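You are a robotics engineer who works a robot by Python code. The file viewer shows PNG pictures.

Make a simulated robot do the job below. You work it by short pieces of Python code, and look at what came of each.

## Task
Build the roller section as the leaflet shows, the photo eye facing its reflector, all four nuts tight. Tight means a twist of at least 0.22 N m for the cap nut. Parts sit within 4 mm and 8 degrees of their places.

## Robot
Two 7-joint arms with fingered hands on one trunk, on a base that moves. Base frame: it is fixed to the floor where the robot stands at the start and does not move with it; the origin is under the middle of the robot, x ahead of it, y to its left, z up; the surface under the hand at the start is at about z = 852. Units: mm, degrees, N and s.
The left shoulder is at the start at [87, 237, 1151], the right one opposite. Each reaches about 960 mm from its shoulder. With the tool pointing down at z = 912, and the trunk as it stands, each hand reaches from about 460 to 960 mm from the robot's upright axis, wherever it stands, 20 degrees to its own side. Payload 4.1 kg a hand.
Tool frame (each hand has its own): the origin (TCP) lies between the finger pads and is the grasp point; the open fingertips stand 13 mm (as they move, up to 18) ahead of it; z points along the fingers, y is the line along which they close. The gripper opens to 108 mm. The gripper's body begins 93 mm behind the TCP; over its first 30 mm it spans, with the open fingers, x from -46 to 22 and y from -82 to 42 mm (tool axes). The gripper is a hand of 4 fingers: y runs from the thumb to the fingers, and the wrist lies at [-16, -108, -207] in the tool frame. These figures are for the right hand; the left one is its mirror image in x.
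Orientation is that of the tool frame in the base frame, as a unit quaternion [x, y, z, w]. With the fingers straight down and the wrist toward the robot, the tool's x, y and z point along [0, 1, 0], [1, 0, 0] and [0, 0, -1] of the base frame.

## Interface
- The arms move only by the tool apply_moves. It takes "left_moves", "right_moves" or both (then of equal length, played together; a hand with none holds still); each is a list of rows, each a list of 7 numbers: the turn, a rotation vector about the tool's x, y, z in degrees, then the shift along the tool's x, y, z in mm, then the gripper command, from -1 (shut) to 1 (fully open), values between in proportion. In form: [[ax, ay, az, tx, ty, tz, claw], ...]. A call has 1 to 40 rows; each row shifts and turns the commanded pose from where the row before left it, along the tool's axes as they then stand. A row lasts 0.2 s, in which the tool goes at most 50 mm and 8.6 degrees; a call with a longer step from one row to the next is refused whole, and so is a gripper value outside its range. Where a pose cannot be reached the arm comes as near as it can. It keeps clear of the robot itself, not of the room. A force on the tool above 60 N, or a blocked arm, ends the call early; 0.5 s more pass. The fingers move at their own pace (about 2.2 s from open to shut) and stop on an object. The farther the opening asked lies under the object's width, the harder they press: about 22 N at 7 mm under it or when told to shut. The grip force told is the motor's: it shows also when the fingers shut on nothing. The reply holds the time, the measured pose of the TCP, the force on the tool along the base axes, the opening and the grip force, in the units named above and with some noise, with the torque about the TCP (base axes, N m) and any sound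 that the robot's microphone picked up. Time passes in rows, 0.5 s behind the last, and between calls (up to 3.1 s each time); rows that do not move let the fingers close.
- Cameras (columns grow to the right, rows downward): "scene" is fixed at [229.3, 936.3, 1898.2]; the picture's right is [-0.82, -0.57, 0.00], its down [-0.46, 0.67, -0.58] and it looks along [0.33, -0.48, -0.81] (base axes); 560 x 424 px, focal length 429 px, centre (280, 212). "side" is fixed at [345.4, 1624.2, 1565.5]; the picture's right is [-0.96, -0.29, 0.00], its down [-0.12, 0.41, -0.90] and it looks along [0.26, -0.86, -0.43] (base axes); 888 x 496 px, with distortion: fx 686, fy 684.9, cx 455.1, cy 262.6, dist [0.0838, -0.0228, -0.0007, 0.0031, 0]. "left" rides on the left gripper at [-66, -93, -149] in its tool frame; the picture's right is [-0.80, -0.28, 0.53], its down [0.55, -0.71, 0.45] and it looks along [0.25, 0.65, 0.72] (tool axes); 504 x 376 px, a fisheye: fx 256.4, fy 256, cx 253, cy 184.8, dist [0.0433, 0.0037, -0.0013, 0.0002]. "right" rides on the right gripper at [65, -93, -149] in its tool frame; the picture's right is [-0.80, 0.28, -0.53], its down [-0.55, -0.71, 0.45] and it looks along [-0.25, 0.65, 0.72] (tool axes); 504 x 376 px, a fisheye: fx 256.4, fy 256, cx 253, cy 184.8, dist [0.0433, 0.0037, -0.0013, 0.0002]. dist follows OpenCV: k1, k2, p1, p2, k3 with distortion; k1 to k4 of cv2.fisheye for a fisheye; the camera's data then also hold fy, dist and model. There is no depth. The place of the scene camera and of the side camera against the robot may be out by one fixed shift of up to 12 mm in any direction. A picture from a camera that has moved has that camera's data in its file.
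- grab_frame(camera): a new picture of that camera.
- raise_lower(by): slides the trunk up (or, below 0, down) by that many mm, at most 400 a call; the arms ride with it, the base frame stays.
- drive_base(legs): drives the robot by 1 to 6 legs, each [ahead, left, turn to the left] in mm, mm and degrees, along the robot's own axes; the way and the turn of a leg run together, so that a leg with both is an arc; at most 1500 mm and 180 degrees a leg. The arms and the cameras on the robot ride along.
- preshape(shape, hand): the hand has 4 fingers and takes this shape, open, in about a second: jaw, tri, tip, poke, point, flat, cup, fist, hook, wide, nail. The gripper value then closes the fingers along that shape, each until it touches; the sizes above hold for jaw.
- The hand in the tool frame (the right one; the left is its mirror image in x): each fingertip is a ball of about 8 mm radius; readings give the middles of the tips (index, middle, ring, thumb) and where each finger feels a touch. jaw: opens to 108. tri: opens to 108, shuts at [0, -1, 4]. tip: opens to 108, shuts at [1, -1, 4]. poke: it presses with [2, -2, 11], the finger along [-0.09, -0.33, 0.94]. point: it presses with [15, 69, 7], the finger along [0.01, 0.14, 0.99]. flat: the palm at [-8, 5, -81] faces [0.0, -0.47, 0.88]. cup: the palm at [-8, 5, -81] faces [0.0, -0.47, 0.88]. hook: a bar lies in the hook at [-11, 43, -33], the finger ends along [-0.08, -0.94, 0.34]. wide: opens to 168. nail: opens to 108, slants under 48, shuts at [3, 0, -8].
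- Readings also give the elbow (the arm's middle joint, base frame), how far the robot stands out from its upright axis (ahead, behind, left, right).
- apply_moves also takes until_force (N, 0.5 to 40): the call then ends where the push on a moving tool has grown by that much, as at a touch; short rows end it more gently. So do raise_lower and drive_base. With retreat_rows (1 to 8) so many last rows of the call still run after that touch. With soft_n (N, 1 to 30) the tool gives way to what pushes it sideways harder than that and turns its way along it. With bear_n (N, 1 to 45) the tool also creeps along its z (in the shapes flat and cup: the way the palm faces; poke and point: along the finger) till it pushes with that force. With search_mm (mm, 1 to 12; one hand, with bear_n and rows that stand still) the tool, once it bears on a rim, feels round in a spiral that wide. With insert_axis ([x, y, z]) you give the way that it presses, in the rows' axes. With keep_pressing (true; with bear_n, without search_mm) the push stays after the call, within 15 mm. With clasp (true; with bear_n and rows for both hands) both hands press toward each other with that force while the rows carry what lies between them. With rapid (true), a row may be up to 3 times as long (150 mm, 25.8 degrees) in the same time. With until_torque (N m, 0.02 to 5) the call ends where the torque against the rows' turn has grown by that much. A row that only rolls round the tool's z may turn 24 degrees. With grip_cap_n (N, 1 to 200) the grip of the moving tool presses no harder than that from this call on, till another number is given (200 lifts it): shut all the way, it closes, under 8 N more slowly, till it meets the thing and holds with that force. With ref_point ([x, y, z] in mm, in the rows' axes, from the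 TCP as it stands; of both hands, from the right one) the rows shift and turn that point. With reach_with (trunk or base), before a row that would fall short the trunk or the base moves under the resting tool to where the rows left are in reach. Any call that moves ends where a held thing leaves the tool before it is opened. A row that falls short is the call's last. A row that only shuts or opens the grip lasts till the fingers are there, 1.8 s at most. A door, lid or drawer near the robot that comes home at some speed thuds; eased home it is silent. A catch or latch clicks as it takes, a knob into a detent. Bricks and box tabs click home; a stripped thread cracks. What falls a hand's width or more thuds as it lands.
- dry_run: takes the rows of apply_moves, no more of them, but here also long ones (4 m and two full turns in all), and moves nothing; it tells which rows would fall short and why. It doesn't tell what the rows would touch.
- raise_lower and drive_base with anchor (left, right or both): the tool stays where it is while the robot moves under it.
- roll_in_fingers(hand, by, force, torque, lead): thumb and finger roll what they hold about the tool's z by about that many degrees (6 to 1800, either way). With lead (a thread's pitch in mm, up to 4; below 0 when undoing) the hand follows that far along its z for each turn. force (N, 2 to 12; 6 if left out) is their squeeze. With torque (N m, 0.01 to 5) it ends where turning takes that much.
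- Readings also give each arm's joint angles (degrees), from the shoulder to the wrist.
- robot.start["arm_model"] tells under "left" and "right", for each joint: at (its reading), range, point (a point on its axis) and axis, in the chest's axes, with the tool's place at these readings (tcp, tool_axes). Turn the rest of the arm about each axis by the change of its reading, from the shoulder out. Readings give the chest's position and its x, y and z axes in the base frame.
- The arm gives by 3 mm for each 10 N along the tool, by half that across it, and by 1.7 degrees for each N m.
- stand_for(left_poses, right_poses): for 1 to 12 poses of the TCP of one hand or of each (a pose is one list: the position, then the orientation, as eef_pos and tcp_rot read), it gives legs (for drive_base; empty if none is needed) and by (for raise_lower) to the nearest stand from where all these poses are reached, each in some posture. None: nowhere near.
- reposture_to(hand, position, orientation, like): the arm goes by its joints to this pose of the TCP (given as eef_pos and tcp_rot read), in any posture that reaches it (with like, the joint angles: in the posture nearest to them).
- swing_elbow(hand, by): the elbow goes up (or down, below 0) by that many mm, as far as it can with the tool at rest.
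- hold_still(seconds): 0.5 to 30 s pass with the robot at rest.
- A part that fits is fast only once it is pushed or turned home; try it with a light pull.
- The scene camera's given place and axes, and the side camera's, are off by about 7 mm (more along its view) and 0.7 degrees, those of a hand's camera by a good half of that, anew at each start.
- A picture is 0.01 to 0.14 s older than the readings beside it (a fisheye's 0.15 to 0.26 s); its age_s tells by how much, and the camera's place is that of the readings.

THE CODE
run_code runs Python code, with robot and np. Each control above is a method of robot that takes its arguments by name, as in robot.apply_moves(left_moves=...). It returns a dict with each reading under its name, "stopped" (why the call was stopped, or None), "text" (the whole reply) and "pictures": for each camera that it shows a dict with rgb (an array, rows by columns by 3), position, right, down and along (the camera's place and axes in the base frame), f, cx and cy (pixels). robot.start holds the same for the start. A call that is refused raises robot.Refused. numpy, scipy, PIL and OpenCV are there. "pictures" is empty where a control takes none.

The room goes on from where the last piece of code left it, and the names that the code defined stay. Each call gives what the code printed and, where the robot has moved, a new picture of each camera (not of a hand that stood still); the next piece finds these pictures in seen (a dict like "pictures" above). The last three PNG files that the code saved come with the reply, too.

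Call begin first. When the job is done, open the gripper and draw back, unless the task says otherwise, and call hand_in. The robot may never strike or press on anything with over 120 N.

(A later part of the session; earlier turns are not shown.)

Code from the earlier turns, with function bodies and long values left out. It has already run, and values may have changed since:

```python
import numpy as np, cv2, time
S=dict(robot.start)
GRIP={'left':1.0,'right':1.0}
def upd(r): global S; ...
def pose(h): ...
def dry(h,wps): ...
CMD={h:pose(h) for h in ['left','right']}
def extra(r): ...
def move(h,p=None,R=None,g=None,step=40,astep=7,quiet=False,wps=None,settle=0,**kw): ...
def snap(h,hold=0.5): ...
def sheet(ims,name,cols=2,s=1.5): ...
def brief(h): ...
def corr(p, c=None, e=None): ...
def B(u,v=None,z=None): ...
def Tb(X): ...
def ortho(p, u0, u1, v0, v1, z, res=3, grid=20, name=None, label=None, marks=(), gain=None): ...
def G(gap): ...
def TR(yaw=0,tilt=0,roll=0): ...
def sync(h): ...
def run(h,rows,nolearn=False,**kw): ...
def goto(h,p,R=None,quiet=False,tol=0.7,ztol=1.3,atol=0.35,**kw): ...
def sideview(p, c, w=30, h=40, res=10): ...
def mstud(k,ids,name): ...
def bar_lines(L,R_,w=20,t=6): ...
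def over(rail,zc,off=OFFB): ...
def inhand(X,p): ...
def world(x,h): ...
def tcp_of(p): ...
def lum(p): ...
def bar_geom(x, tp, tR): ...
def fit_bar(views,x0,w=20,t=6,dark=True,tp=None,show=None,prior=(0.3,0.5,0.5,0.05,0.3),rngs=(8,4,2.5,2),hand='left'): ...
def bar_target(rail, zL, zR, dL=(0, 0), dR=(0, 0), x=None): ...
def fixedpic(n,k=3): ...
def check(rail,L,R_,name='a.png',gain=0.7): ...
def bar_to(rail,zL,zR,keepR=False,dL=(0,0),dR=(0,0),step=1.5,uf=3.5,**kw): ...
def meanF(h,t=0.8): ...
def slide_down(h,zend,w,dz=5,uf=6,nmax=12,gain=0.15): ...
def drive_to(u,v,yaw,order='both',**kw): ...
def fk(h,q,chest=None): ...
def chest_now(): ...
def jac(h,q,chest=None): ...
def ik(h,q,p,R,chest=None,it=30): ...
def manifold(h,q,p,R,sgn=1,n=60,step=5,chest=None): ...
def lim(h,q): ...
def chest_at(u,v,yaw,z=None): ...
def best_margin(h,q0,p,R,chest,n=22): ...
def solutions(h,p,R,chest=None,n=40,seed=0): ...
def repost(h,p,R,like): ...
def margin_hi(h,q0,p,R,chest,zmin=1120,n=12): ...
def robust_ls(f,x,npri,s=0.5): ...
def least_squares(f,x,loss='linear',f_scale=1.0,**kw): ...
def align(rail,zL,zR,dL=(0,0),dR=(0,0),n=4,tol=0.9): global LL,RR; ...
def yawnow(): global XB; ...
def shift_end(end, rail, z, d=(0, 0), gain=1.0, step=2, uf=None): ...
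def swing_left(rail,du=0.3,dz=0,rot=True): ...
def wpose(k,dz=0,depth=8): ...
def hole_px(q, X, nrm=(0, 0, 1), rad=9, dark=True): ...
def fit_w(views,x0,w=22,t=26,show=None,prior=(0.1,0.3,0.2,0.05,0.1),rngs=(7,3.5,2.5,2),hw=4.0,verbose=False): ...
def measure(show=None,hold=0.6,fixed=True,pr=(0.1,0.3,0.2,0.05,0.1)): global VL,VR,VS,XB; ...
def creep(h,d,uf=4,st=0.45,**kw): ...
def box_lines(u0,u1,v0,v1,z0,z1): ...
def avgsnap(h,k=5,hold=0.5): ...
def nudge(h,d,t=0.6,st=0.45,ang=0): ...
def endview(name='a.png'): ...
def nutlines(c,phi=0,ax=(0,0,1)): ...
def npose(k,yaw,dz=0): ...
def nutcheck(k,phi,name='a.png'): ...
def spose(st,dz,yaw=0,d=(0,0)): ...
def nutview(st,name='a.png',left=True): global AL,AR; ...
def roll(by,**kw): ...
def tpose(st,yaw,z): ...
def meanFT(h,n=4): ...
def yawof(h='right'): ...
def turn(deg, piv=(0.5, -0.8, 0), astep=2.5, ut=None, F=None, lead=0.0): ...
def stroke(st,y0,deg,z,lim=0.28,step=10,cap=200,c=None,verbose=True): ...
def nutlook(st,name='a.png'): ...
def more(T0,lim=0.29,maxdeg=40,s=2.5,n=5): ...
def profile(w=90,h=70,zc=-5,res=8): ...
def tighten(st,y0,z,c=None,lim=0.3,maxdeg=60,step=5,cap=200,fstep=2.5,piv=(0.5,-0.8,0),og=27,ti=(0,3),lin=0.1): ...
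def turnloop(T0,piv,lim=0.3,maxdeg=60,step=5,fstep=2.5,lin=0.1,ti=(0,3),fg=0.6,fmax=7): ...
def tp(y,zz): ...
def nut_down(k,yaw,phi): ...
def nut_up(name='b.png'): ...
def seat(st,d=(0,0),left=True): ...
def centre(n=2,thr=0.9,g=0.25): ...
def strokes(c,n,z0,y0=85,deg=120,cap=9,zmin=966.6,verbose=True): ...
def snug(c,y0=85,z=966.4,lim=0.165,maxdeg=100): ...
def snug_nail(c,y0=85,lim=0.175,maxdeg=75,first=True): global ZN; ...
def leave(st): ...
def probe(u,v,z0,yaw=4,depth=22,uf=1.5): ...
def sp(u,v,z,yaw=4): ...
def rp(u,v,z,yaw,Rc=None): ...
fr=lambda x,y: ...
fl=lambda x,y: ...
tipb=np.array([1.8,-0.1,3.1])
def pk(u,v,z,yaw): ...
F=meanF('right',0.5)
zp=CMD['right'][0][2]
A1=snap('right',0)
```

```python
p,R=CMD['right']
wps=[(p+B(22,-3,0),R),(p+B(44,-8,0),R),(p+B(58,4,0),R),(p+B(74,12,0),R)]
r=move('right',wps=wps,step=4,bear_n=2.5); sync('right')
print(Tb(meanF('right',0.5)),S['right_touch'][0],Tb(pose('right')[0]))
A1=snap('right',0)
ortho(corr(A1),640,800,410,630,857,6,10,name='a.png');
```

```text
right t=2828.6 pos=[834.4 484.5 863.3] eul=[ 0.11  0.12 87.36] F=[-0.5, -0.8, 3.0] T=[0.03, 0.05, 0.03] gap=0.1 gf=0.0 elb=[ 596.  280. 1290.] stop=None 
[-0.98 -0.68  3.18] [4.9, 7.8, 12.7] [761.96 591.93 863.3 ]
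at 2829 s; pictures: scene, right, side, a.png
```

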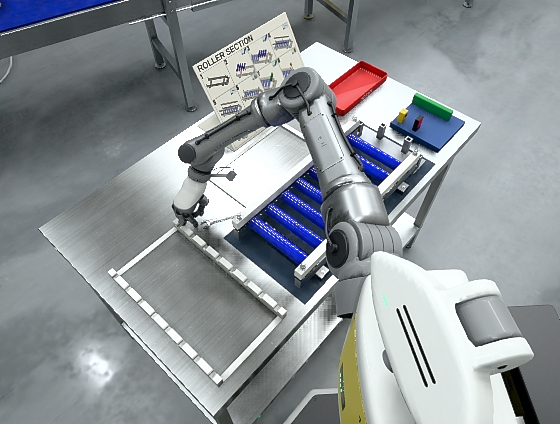

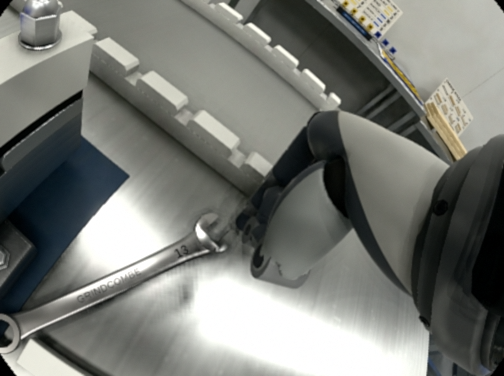

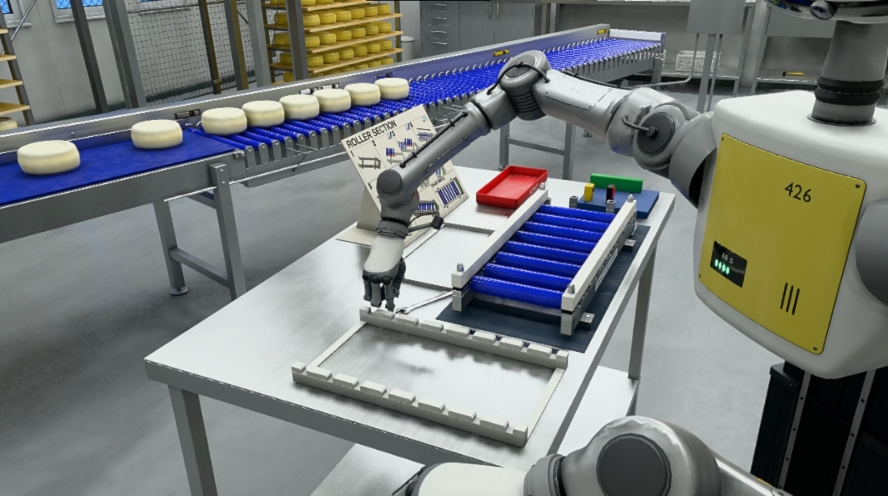

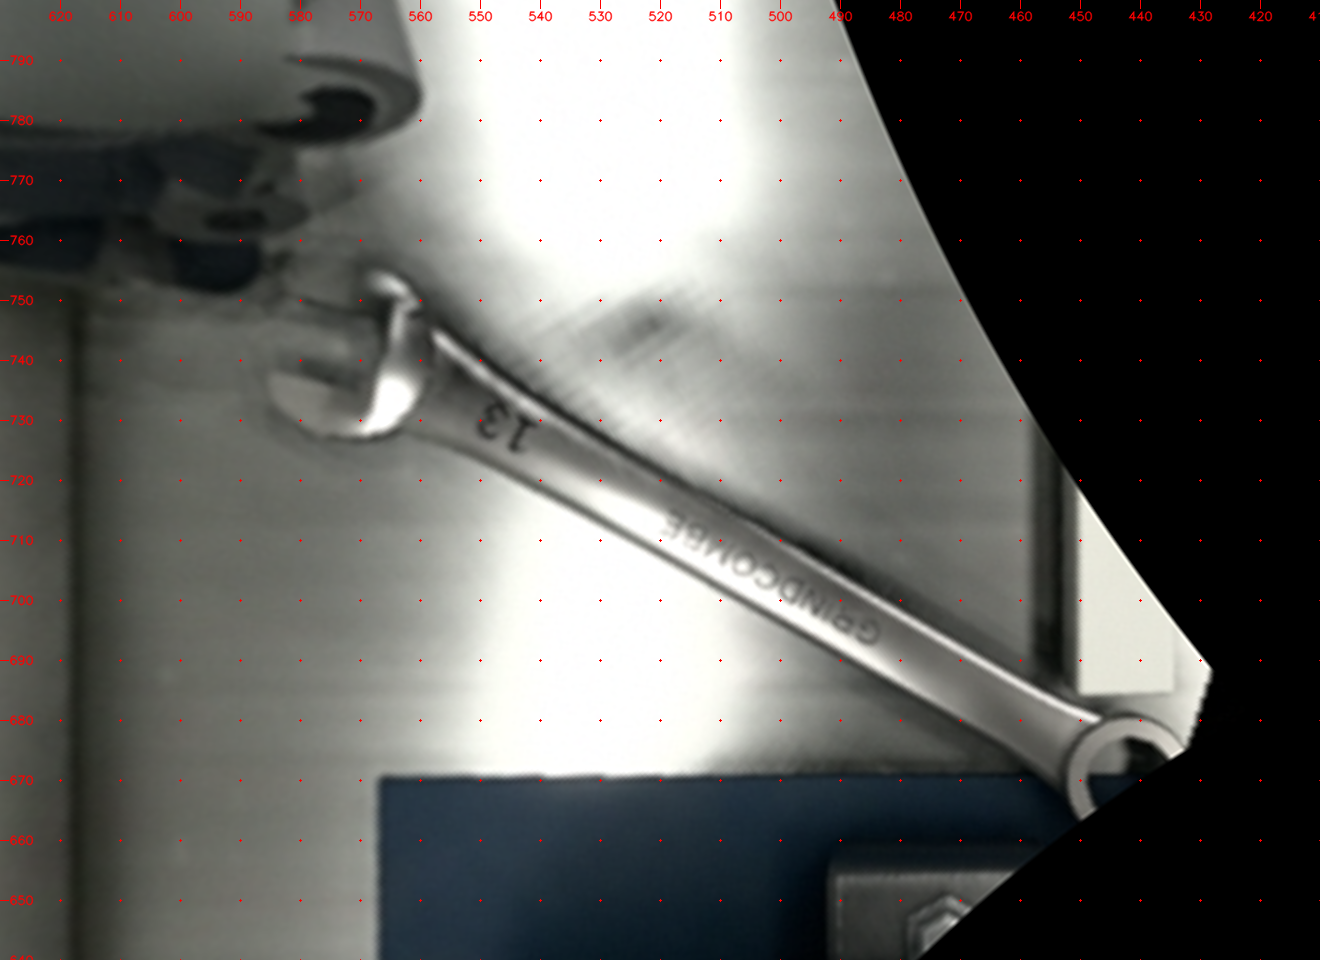

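```python
p,R=CMD['right']; move('right',p+[0,0,25],R,step=8,quiet=True)
def pk2(u,v,z,yaw,tilt=-15): R=TR(yaw,tilt); o=R.apply(tipb); return B(u,v,z)-o,R   # z = ball centre
goto('right',*pk2(730,548,872,95),step=8,astep=3)
r=creep('right',[0,0,-12],uf=2.0,st=0.6); F=meanF('right',0.5); print(Tb(F),S['right_touch'][0],S['right_fingertips'][0])
p,R=CMD['right']
wps=[(p+B(6,12,0),R),(p+B(14,24,0),R)]
r=move('right',wps=wps,step=3,bear_n=2.5); sync('right')
print(Tb(meanF('right',0.5)),S['right_touch'][0],Tb(pose('right')[0]))
A1=snap('right',0)
ortho(corr(A1),640,800,410,630,857,6,10,name='a.png');
```

```text
goto right True T [731.38 547.94 874.  ] err [ 0.41 -0.54  1.02] [-0.29  0.   -0.04] elb [ 541.  231. 1257.] gap 0.1 tries 4
 creep [732.41 546.26 865.9 ] stopped in row 16 (right hand): the force on the tool changed by as much as was asked; the commanded pose now lies on the row's line, as far along as the tool got [0.1, 0.4, 2.1]
[0.17 0.18 1.34] [3.4, -1.1, 9.3] [2.7, -0.2, 2.5]
right t=2841.6 pos=[816.9 465.1 866.9] eul=[  0.01 -15.29  87.34] F=[-0.7, -0.1, 1.1] T=[0.03, 0.04, 0.01] gap=0.1 gf=0.0 elb=[ 529.  227. 1197.] stop=None 
[ 0.18 -0.4   1.62] [2.6, 5.7, 11.9] [747.13 570.25 866.9 ]
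at 2842 s; pictures: scene, right, side, a.png
```

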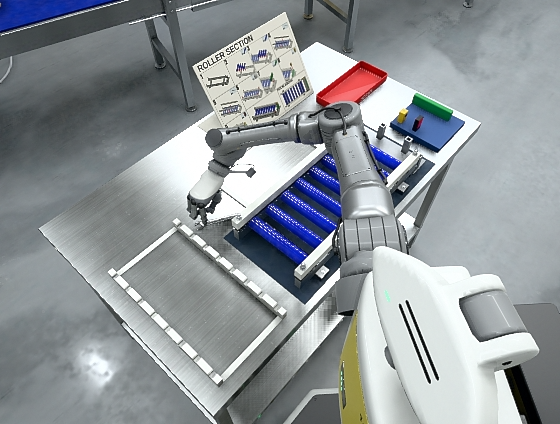

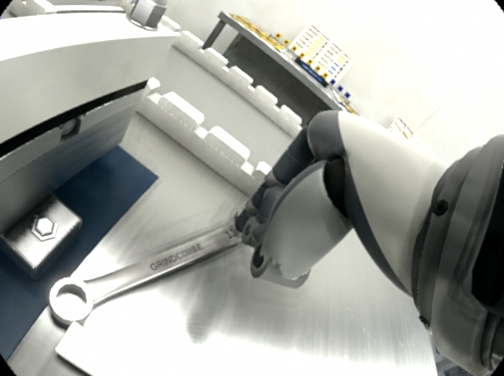

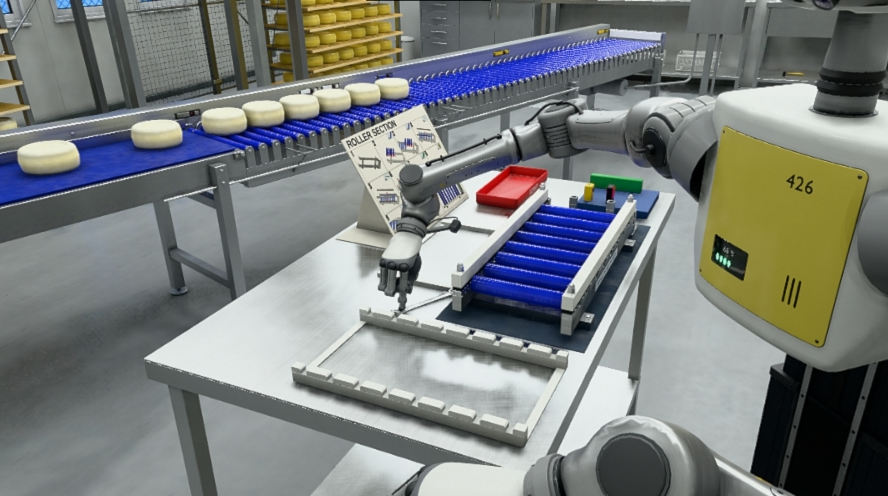

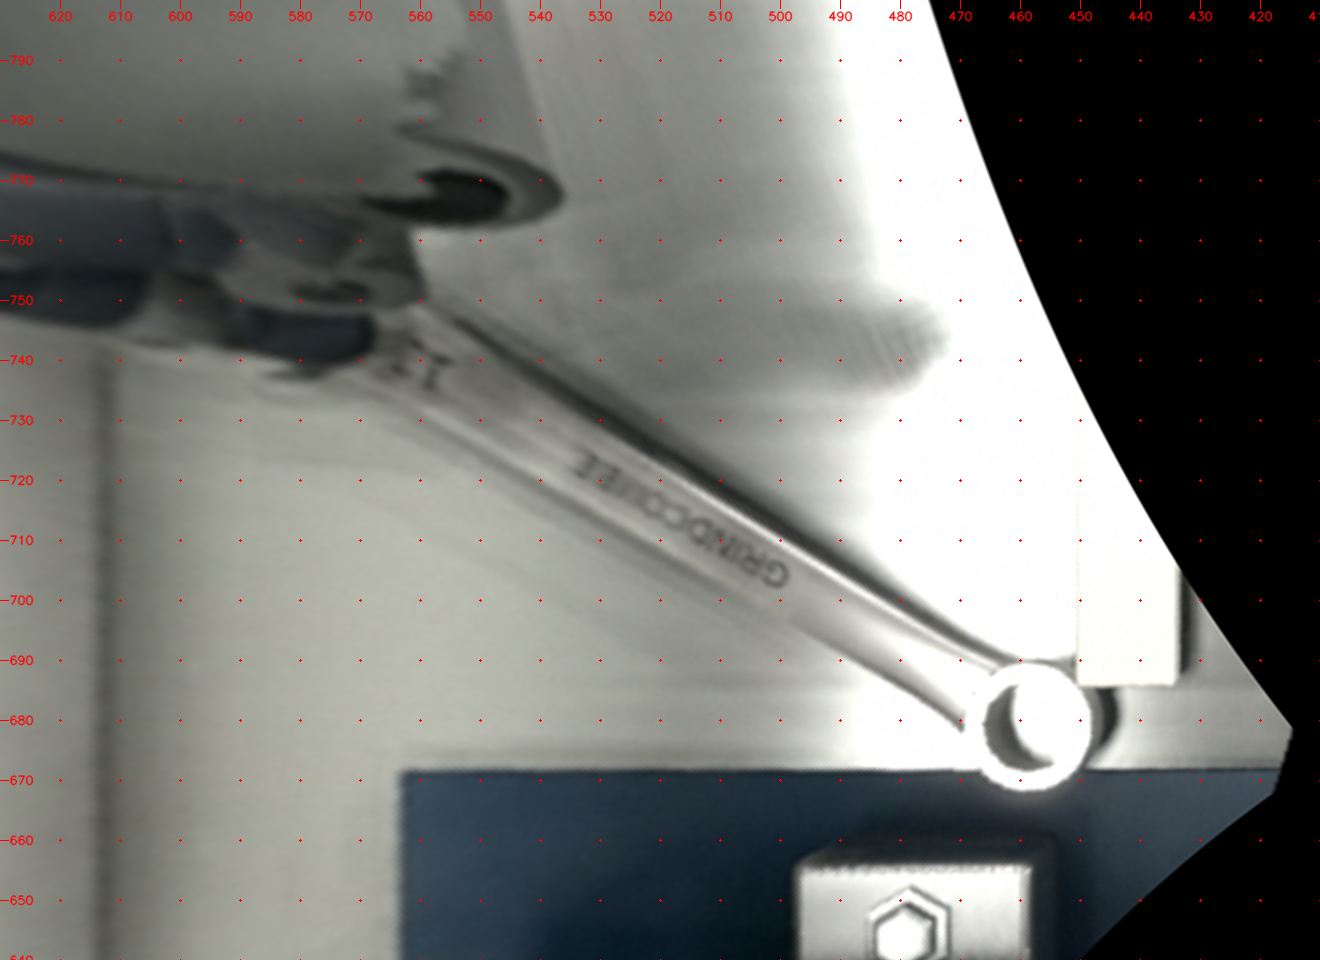

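```python
p,R=CMD['right']
wps=[(p+B(14,8,0),R),(p+B(45,12,0),R)]
r=move('right',wps=wps,step=3,bear_n=3); sync('right')
print(Tb(meanF('right',0.5)),S['right_touch'][0],Tb(pose('right')[0]),Tb(S['right_elbow']))
A1=snap('right',0)
ortho(corr(A1),660,840,410,630,857,6,10,name='a.png');
```

```text
right t=2845.9 pos=[862.4 470.2 859.9] eul=[  0.03 -15.29  87.22] F=[-0.2, -0.2, 0.6] T=[0.02, 0.02, 0.01] gap=0.1 gf=0.1 elb=[ 554.  261. 1167.] stop=None 
[-0.18 -0.23  0.46] [6.3, 2.0, 10.7] [791.54 581.4  860.  ] [ 517.81  331.06 1167.2 ]
at 2846 s; pictures: scene, right, side, a.png
```

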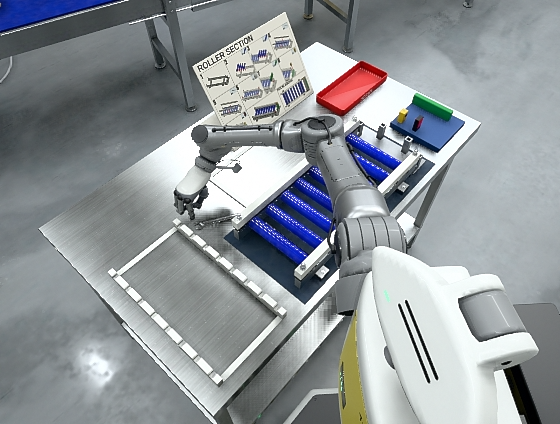

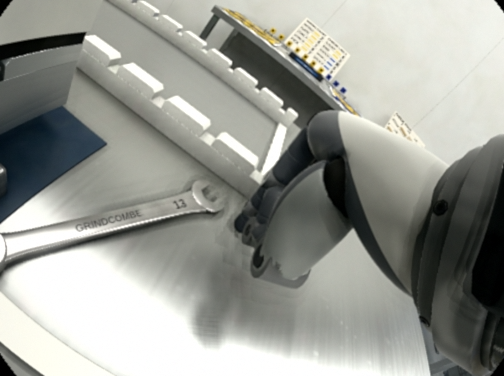

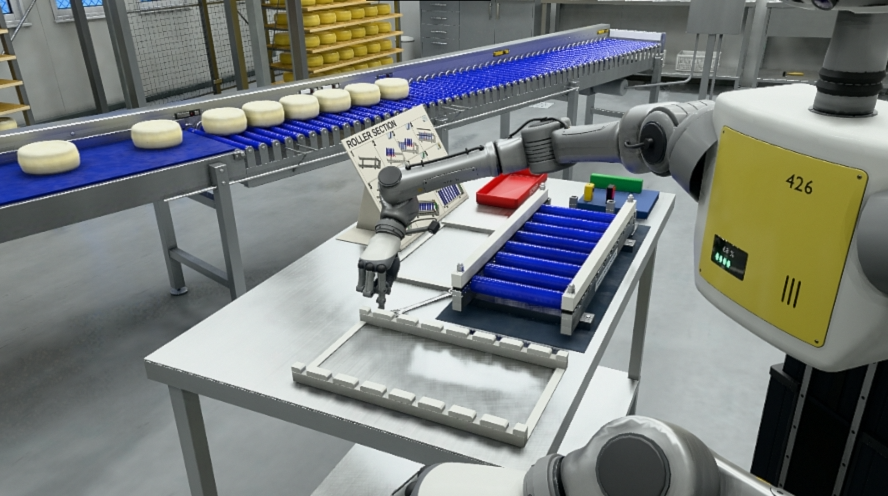

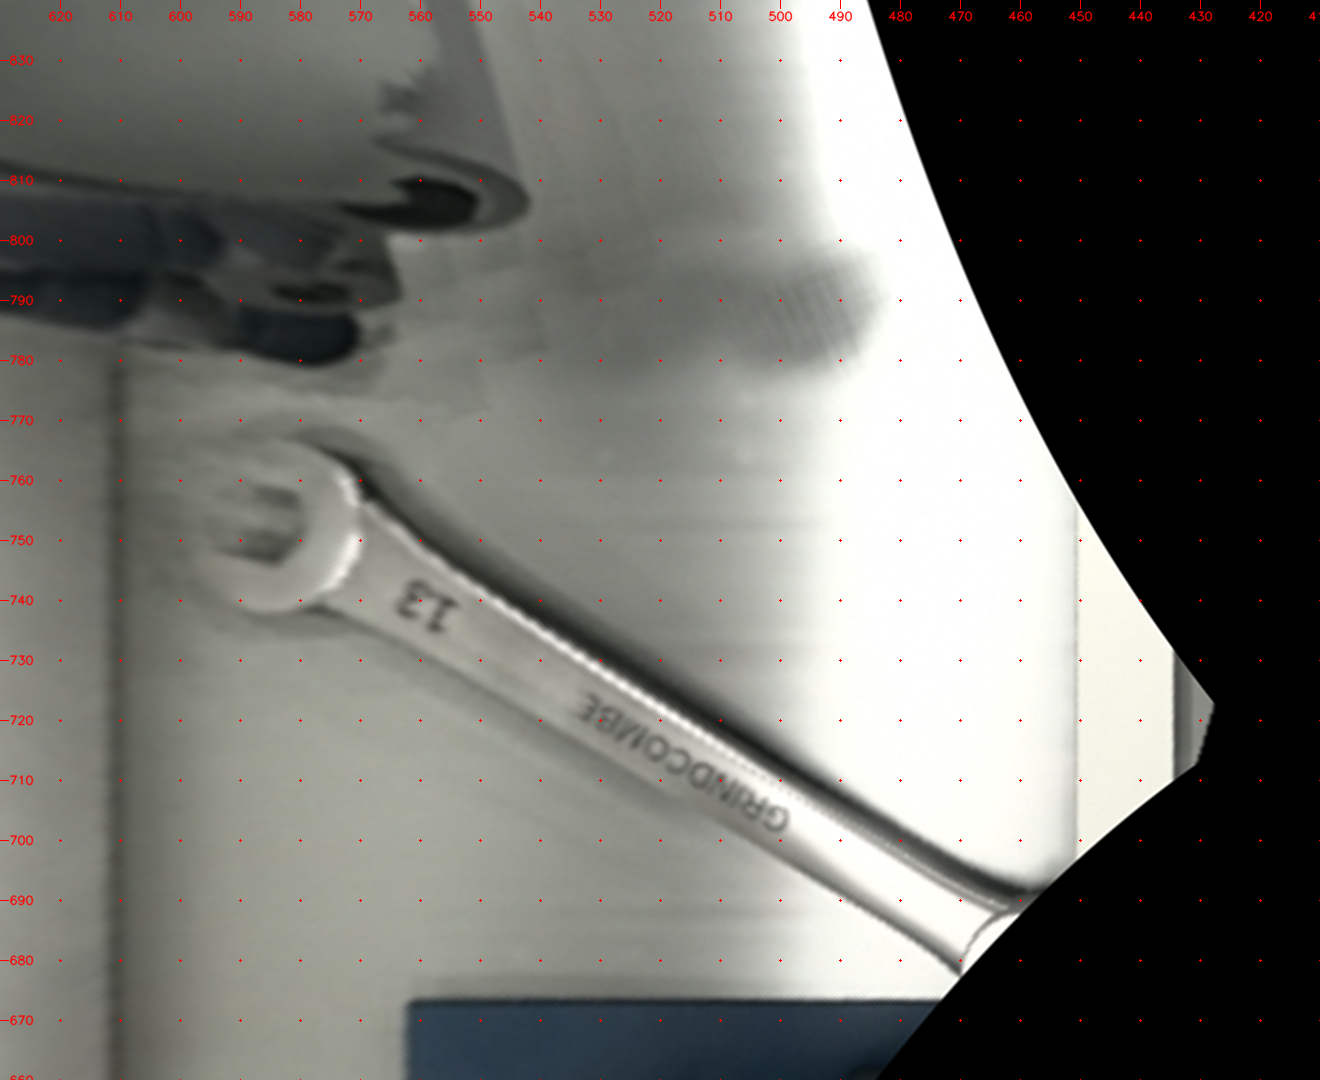

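```python
p,R=CMD['right']; move('right',p+[0,0,30],R,step=8,quiet=True)
move('right',*pk(717,569,890,95),step=15,astep=4,quiet=True)
goto('right',*pk(717,569,872,95),step=5,tol=1.2)
r=creep('right',[0,0,-11],uf=1.5,st=0.8); zt=pose('right')[0][2]
z=max(zt+1.2,864.0); print(zt,z)
r=move('right',wps=[pk(719,568,z,95),pk(737,559,z,95),pk(752,548,z,95),pk(765,536,z,95),pk(774,524,z,95)],step=4,until_force=5)
p,R=CMD['right']; move('right',p+[0,0,40],R,step=8,quiet=True)
move('right',*pk(770,560,935,95),step=15,quiet=True)
A1=avgsnap('right',2); print(Tb(corr(A1)['position']))
ortho(corr(A1),650,840,420,630,858,6,10,name='a.png');
```

```text
goto right True T [718.63 569.82 872.3 ] err [ 0.08 -0.58 -0.3 ] [ 0.23  0.11 -0.18] elb [ 539.  226. 1263.] gap 0.1 tries 5
 creep [719.35 569.01 861.3 ] stopped in row 14 (right hand): the force on the tool changed by as much as was asked; the commanded pose now lies on the row's line, as far along as the tool got [0.1, 0.3, 0.1]
861.3 864.0
right t=2861.5 pos=[839.6 415.9 864.4] eul=[ 0.35 -0.22 87.02] F=[0.2, -0.4, 0.8] T=[0.03, -0.01, -0.03] gap=0.1 gf=0.0 elb=[ 545.  235. 1221.] stop=None 
[ 717.81  451.58 1089.54]
at 2865 s; pictures: scene, right, side, a.png
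```

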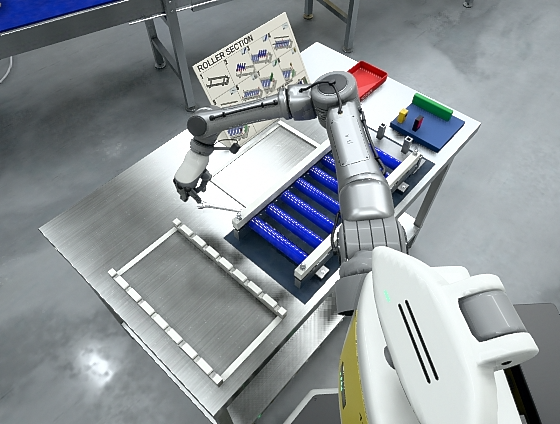

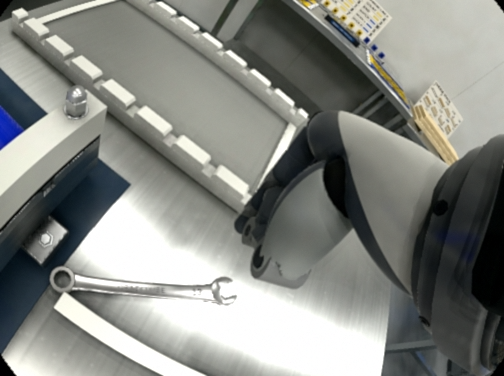

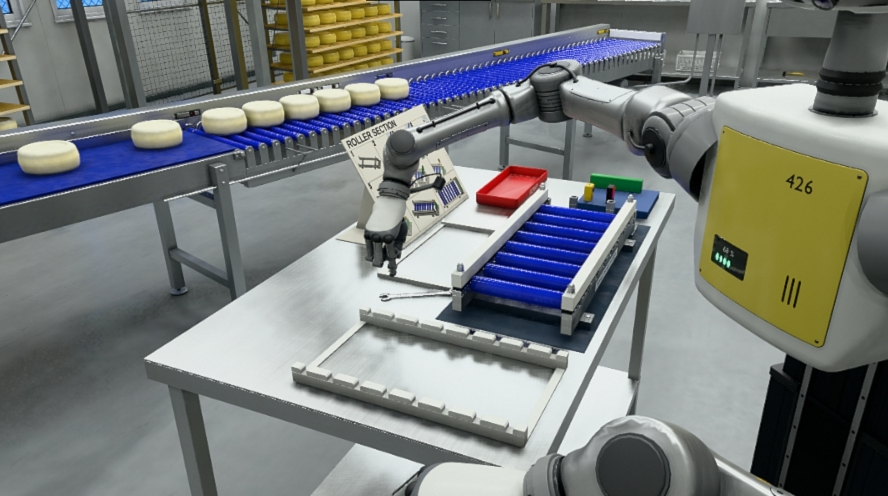

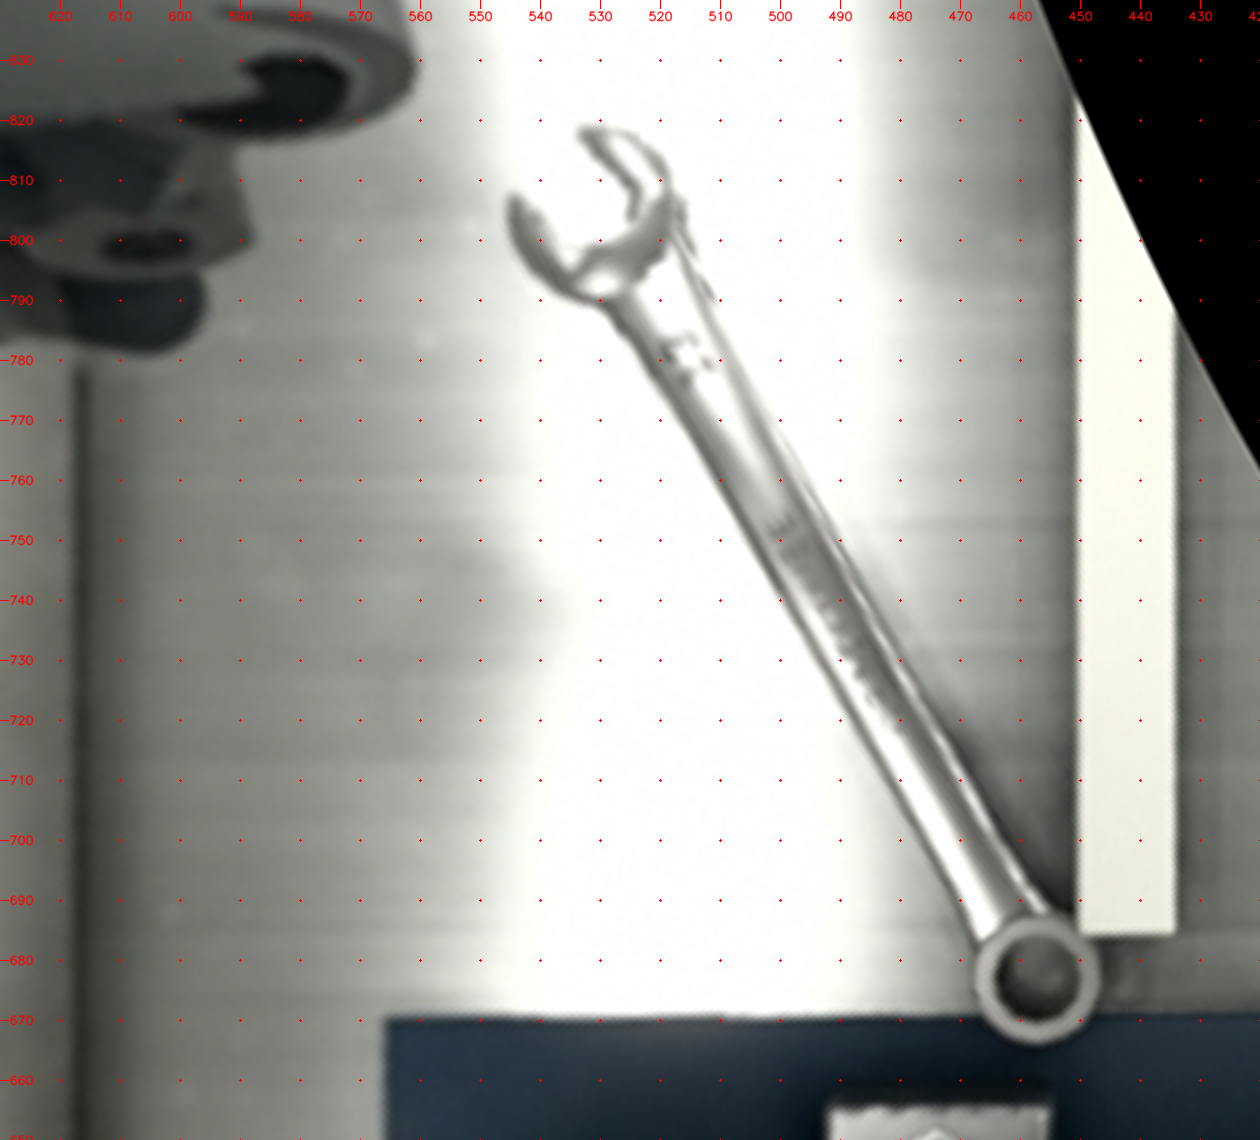

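```python
path=np.array([(677,457),(682,475),(694,520),(712,570),(730,585)],float)
o=np.array([805.,531.]); L=148
for a,b in zip(path[:-1],path[1:]):
    for s in np.linspace(0,1,30):
        q=a+(b-a)*s; d=o-q; o=q+d/np.linalg.norm(d)*L
    print(b,o)
move('right',*pk(680,458,925,100),step=15,astep=4,quiet=True)
r=move('right',*pk(678,457.3,882,100),step=6,until_force=3)
goto('right',*pk(677.3,457.3,876,100),step=3)
r=creep('right',[0,0,-12.5],uf=1.5,st=0.6); print(S['right_touch'][0],Tb(meanF('right',0.5)))
A1=snap('right',0)
ortho(corr(A1),650,720,420,510,859,10,10,name='a.png');
```

```text
[682. 475.] [816.42 536.92]
[694. 520.] [839.98 544.39]
[712. 570.] [857.83 544.77]
[730. 585.] [871.47 541.52]
right t=2869.5 pos=[734.4 362.6 881.4] eul=[-0.   -0.11 92.41] F=[0.1, 0.2, 0.7] T=[0.04, 0.01, 0.03] gap=0.1 gf=0.0 elb=[ 456.  177. 1240.] stop=None 
goto right True T [679.33 458.25 875.8 ] err [-0.34 -0.5   0.2 ] [-0.11 -0.   -0.11] elb [ 455.  177. 1236.] gap 0.1 tries 4
 creep [681.13 456.88 866.2 ] stopped in row 17 (right hand): the force on the tool changed by as much as was asked; the commanded pose now lies on the row's line, as far along as the tool got [0.1, -1.7, 1.6]
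[6.5, 1.5, 7.3] [ 0.64 -0.3   0.94]
at 2877 s; pictures: scene, right, side, a.png
```

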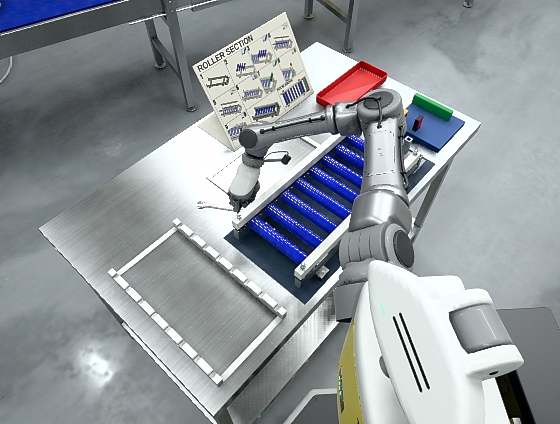

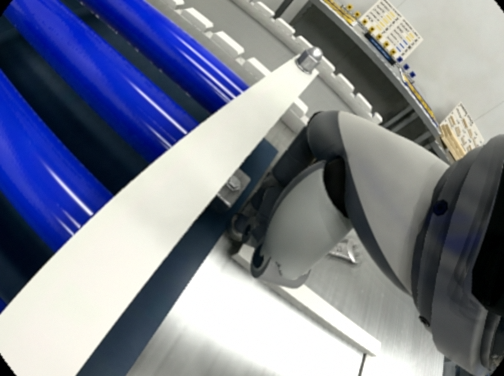

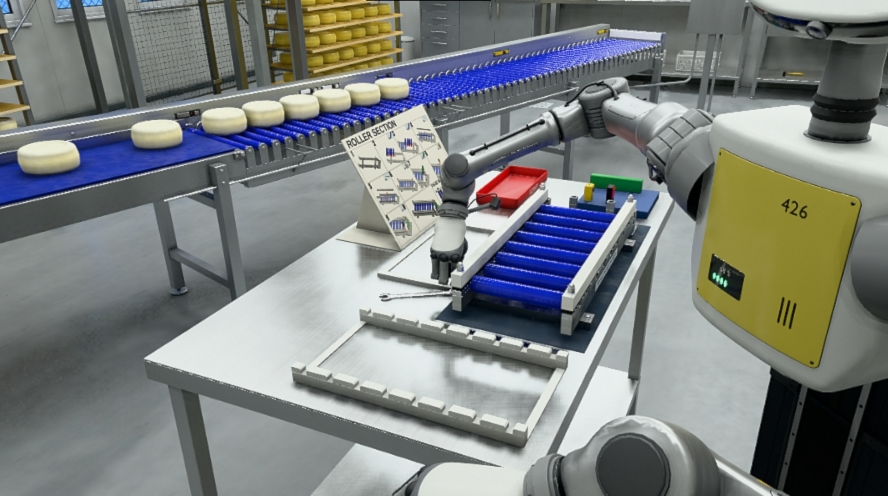

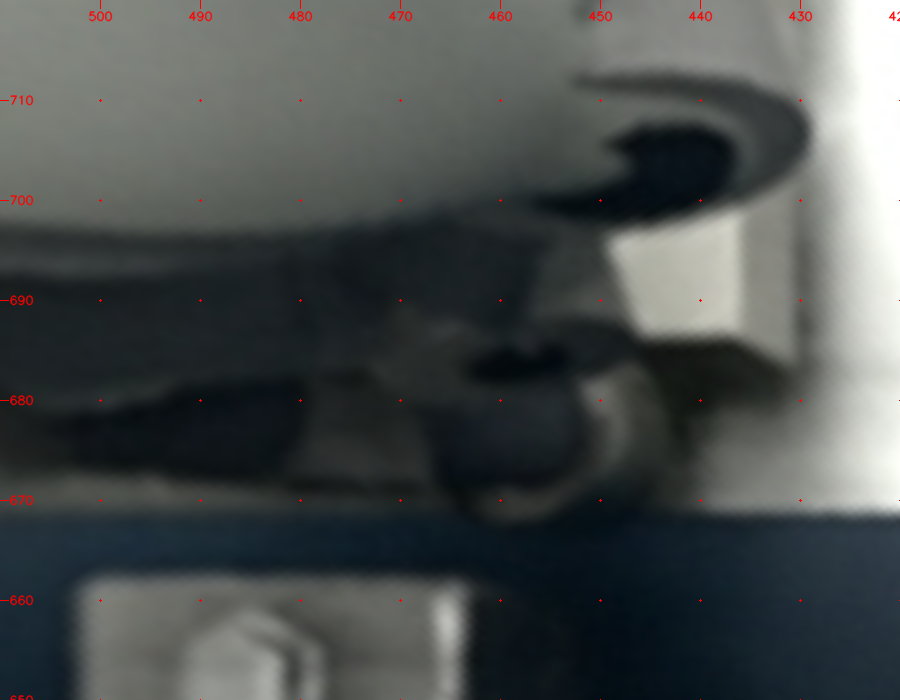

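```python
z=865.0
r=move('right',wps=[pk(681,474,z,100),pk(694,520,z,97),pk(712,570,z,92),pk(730,585,z,90)],step=4,until_force=5)
print(S['right_touch'][0],Tb(meanF('right',0.5)))
p,R=CMD['right']; move('right',p+[0,0,15],R,step=3,quiet=True)
p,R=CMD['right']; move('right',p+[0,0,40],R,step=10,quiet=True)
move('right',*pk(830,600,935,80),step=15,quiet=True)
A1=avgsnap('right',2); print(Tb(corr(A1)['position']))
ortho(corr(A1),690,900,460,630,857,6,10,name='a.png');
```

```text
right t=2885.1 pos=[802.  481.8 865.4] eul=[-0.02  0.34 82.55] F=[-1.5, 0.6, 0.7] T=[0.01, 0.0, 0.01] gap=0.1 gf=0.1 elb=[ 531.  217. 1218.] stop=None 
[-1.6, 0.9, 7.2] [-0.05  0.73  0.02]
[ 753.01  507.56 1089.97]
at 2891 s; pictures: scene, right, side, a.png
```

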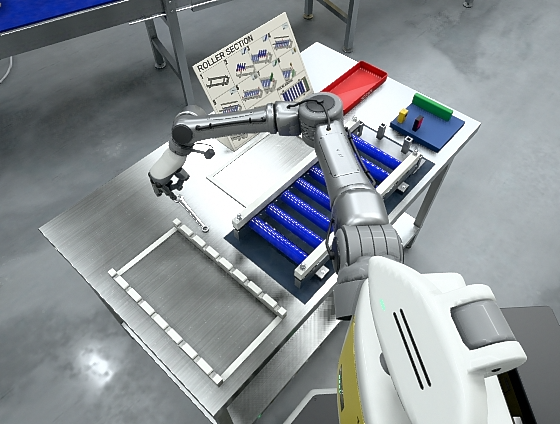

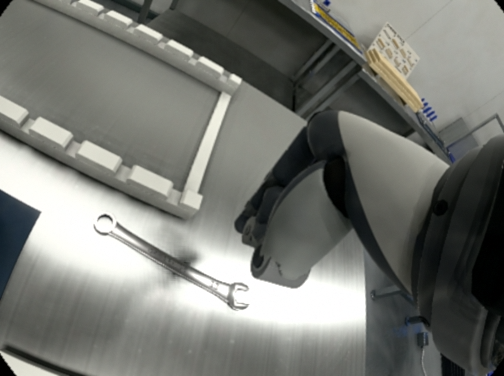

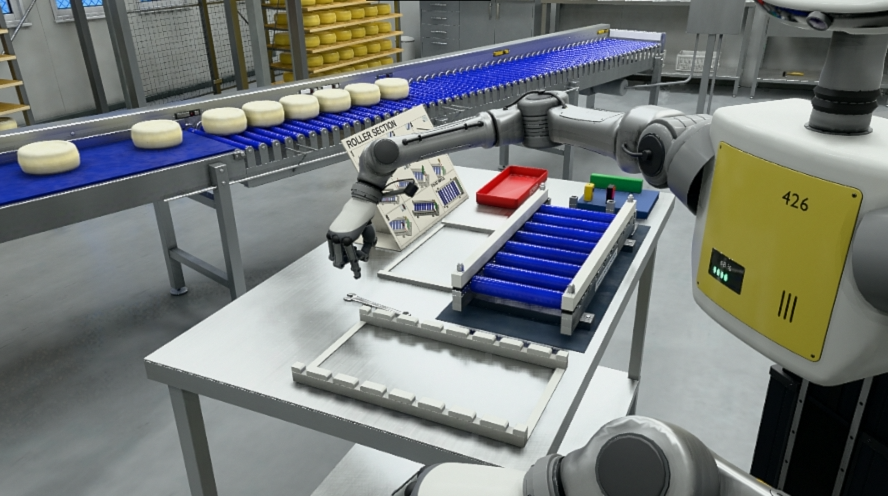

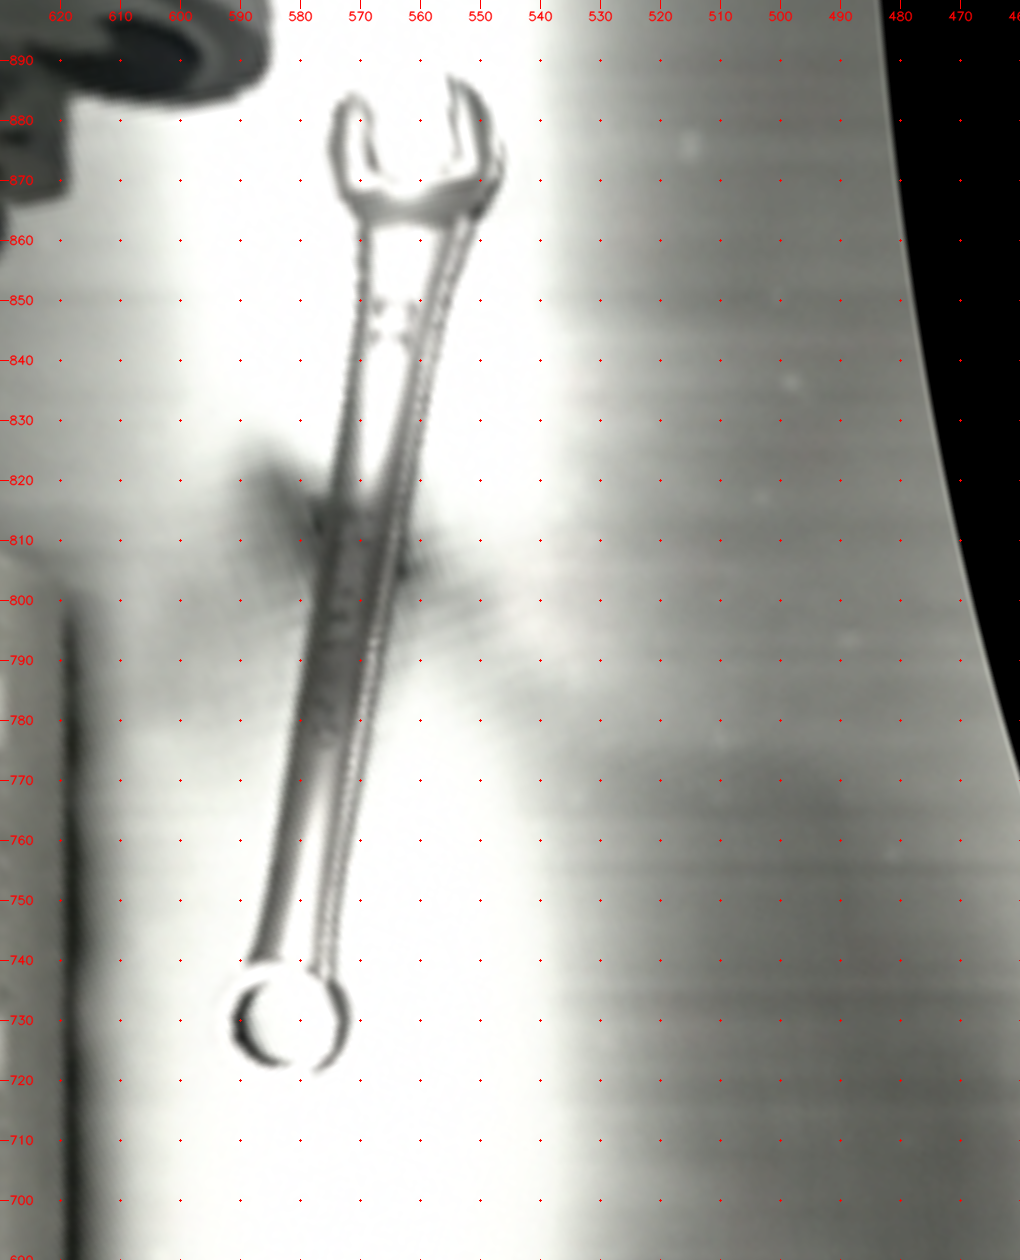

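```python
move('right',*pk(851,589,885,75),step=12,astep=4,quiet=True)
goto('right',*pk(851,589,872,75),step=5,tol=1.2)
r=creep('right',[0,0,-11],uf=1.5,st=0.8); zt=pose('right')[0][2]
z=max(zt+1.2,863.5); print(zt,z)
r=move('right',wps=[pk(851,586,z,75),pk(848.5,558,z,72),pk(841,534,z,68)],step=4,until_force=5)
p,R=CMD['right']; move('right',p+[0,0,50],R,step=8,quiet=True)
upd(robot.preshape(shape='nail',hand='right')); GRIP['right']=1
move('right',*sp(794,545,900,60),g=G(24),step=10,astep=3,quiet=True)
goto('right',*sp(794,545,872,60),step=8)
A1=avgsnap('right',3); print(Tb(corr(A1)['position']))
ortho(corr(A1),700,880,480,610,857,7,10,name='a.png');
```

```text
goto right True T [853.09 588.91 870.9 ] err [-0.36 -0.24  1.1 ] [ 0.22 -0.05  0.03] elb [ 576.  272. 1176.] gap 0.1 tries 2
 creep [852.65 589.86 862.  ] None [-0.3, 0.0, -0.2]
862.0 863.5
right t=2901.7 pos=[907.  415.6 864.6] eul=[ 0.03 -0.11 59.87] F=[0.3, -0.1, 1.1] T=[0.03, 0.04, 0.0] gap=0.1 gf=0.2 elb=[ 550.  242. 1195.] stop=None 
goto right True T [795.94 544.35 871.9 ] err [-0.17  0.12  0.1 ] [ 0.    0.   -0.25] elb [ 530.  220. 1253.] gap 22.9 tries 0
[ 691.72  484.65 1026.87]
at 2908 s; pictures: scene, right, side, a.png
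```

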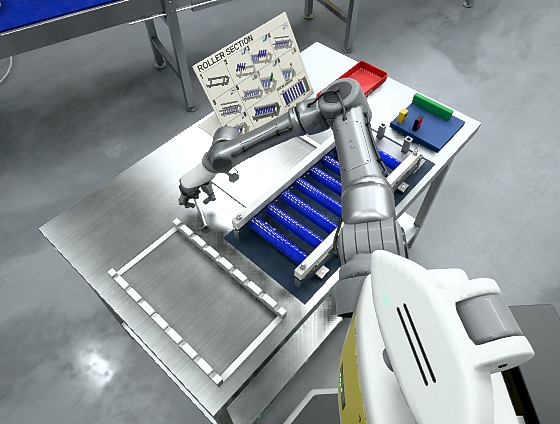

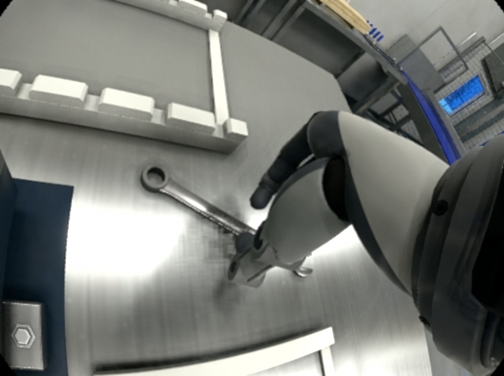

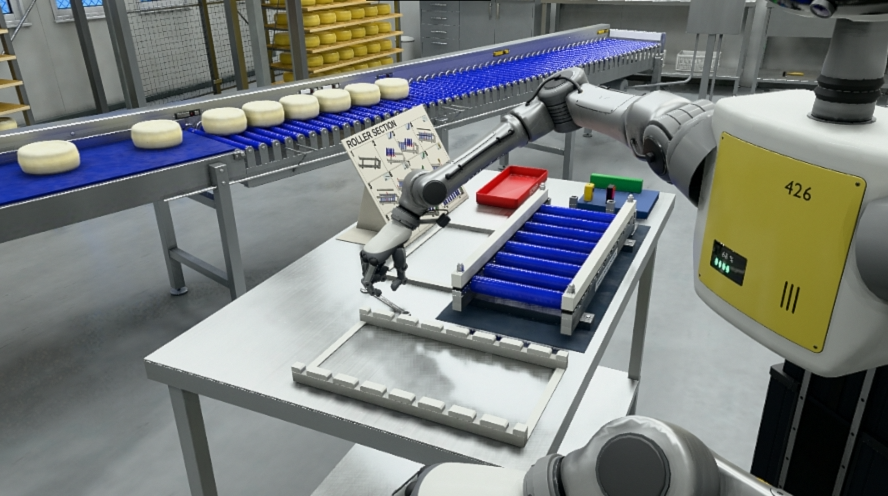

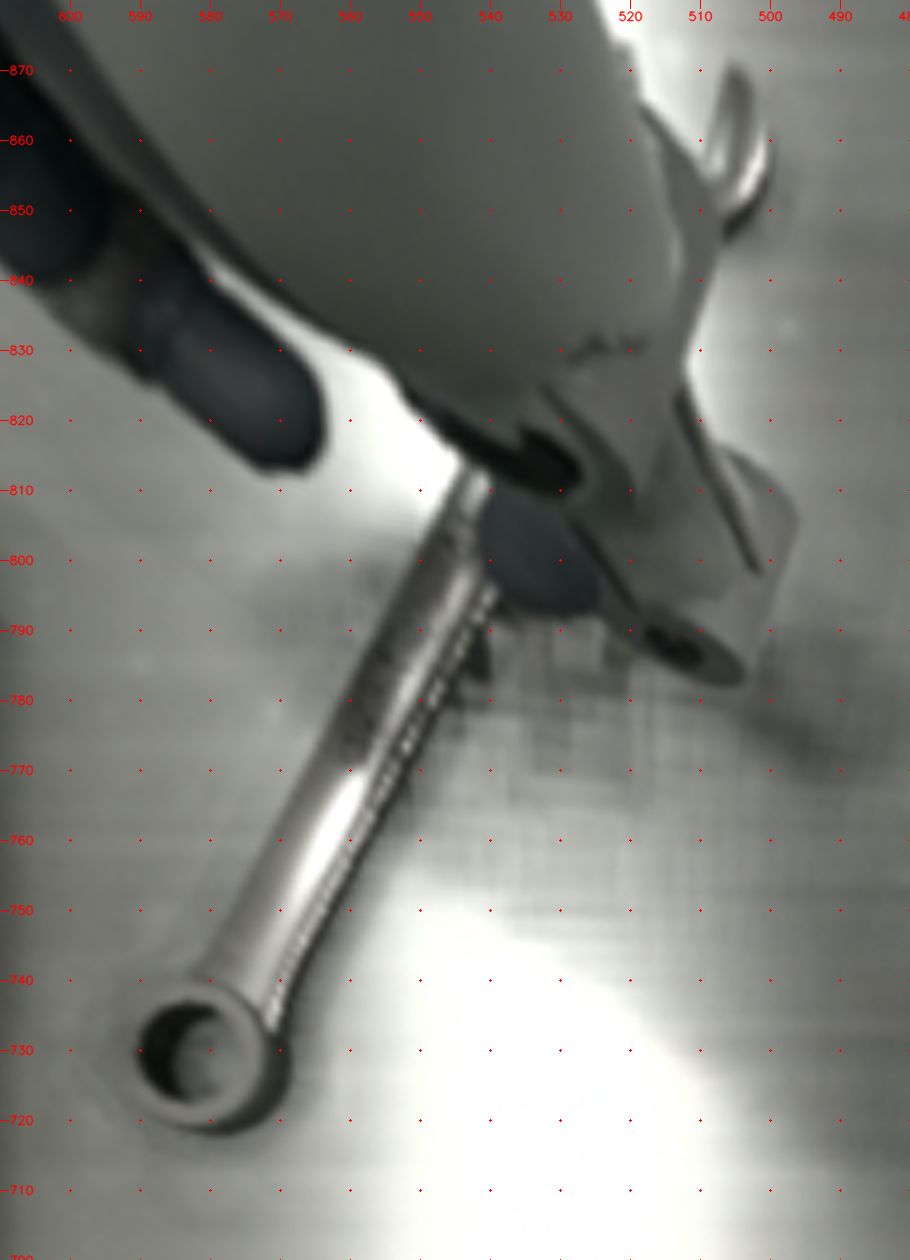

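```python
goto('right',*sp(794.6,546,858,60.8),step=6)
r=creep('right',[0,0,-9],uf=2,st=0.6); print(S['right_touch'])
r=run('right',[[0,0,0,0,0,0,-1.]]*3,grip_cap_n=5,bear_n=3); print(brief('right'),extra(r),S['right_touch'],S['right_fingertips'])
sync('right')
p,R=CMD['right']; r=move('right',p+[0,0,12],R,step=3)
F=meanF('right',0.6); print(F,S['right_touch'],S['right_finger_gap'])
if F[2]<-0.3 and S['right_finger_gap']>4:
    r=move('right',wps=[sp(850,540,865,60),sp(862,542,866,30),sp(858,545,868,10),sp(842,545,868,0)],step=10,astep=4)
print(S['right_touch'],S['right_finger_gap'],Tb(S['right_elbow']))
A7=snap('right',0)
q=fixedpic('side')
sheet([ortho(corr(A7),800,880,420,640,867,6,10),sideview(q,B(840,540,860),220,35,6)],'a.png',1,1)
```

```text
goto right True T [796.64 545.15 857.4 ] err [-0.23  0.35  0.6 ] [-0.15 -0.07  0.08] elb [ 530.  221. 1236.] gap 22.9 tries 1
 creep [795.85 545.05 851.  ] stopped in row 14 (right hand): the force on the tool changed by as much as was asked; the commanded pose now lies on the row's line, as far along as the tool got [-0.1, -0.8, 1.5]
[[5.0, 17.2, 1.1], None, None, None]
right t=2915.1 pos=[862.  433.5 851.2] eul=[ 0.15 -0.07 53.02] F=[-0.5, 0.8, 3.3] T=[0.04, -0.01, -0.01] gap=7.8 gf=5.1 elb=[ 530.  223. 1227.] stop=None  [[1.5, 8.1, -2.4], None, None, [1.4, -4.9, -2.7]] [[3.5, 11.8, -8.5], [-8.8, -3.3, -61.1], [-26.7, -5.6, -69.5], [2.0, -10.8, -9.2]]
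right t=2916.4 pos=[861.6 433.9 861. ] eul=[ 0.07  0.15 52.91] F=[0.2, 0.0, -1.1] T=[0.01, -0.03, 0.01] gap=7.9 gf=4.9 elb=[ 532.  221. 1238.] stop=None 
[-0.01 -0.23 -0.36] [[0.4, 8.2, -2.0], None, None, [-0.3, -5.7, -1.4]] 7.9
right t=2921.8 pos=[908.  425.  868.4] eul=[ 0.01 -0.16 -7.46] F=[-0.5, 0.1, -0.7] T=[-0.02, -0.04, -0.01] gap=5.7 gf=5.3 elb=[ 521.  235. 1145.] stop=None 
[[-0.1, 8.5, -0.6], None, None, [1.3, -5.4, -2.1]] 5.7 [ 484.53  302.55 1144.9 ]
at 2922 s; pictures: scene, right, side, a.png
```

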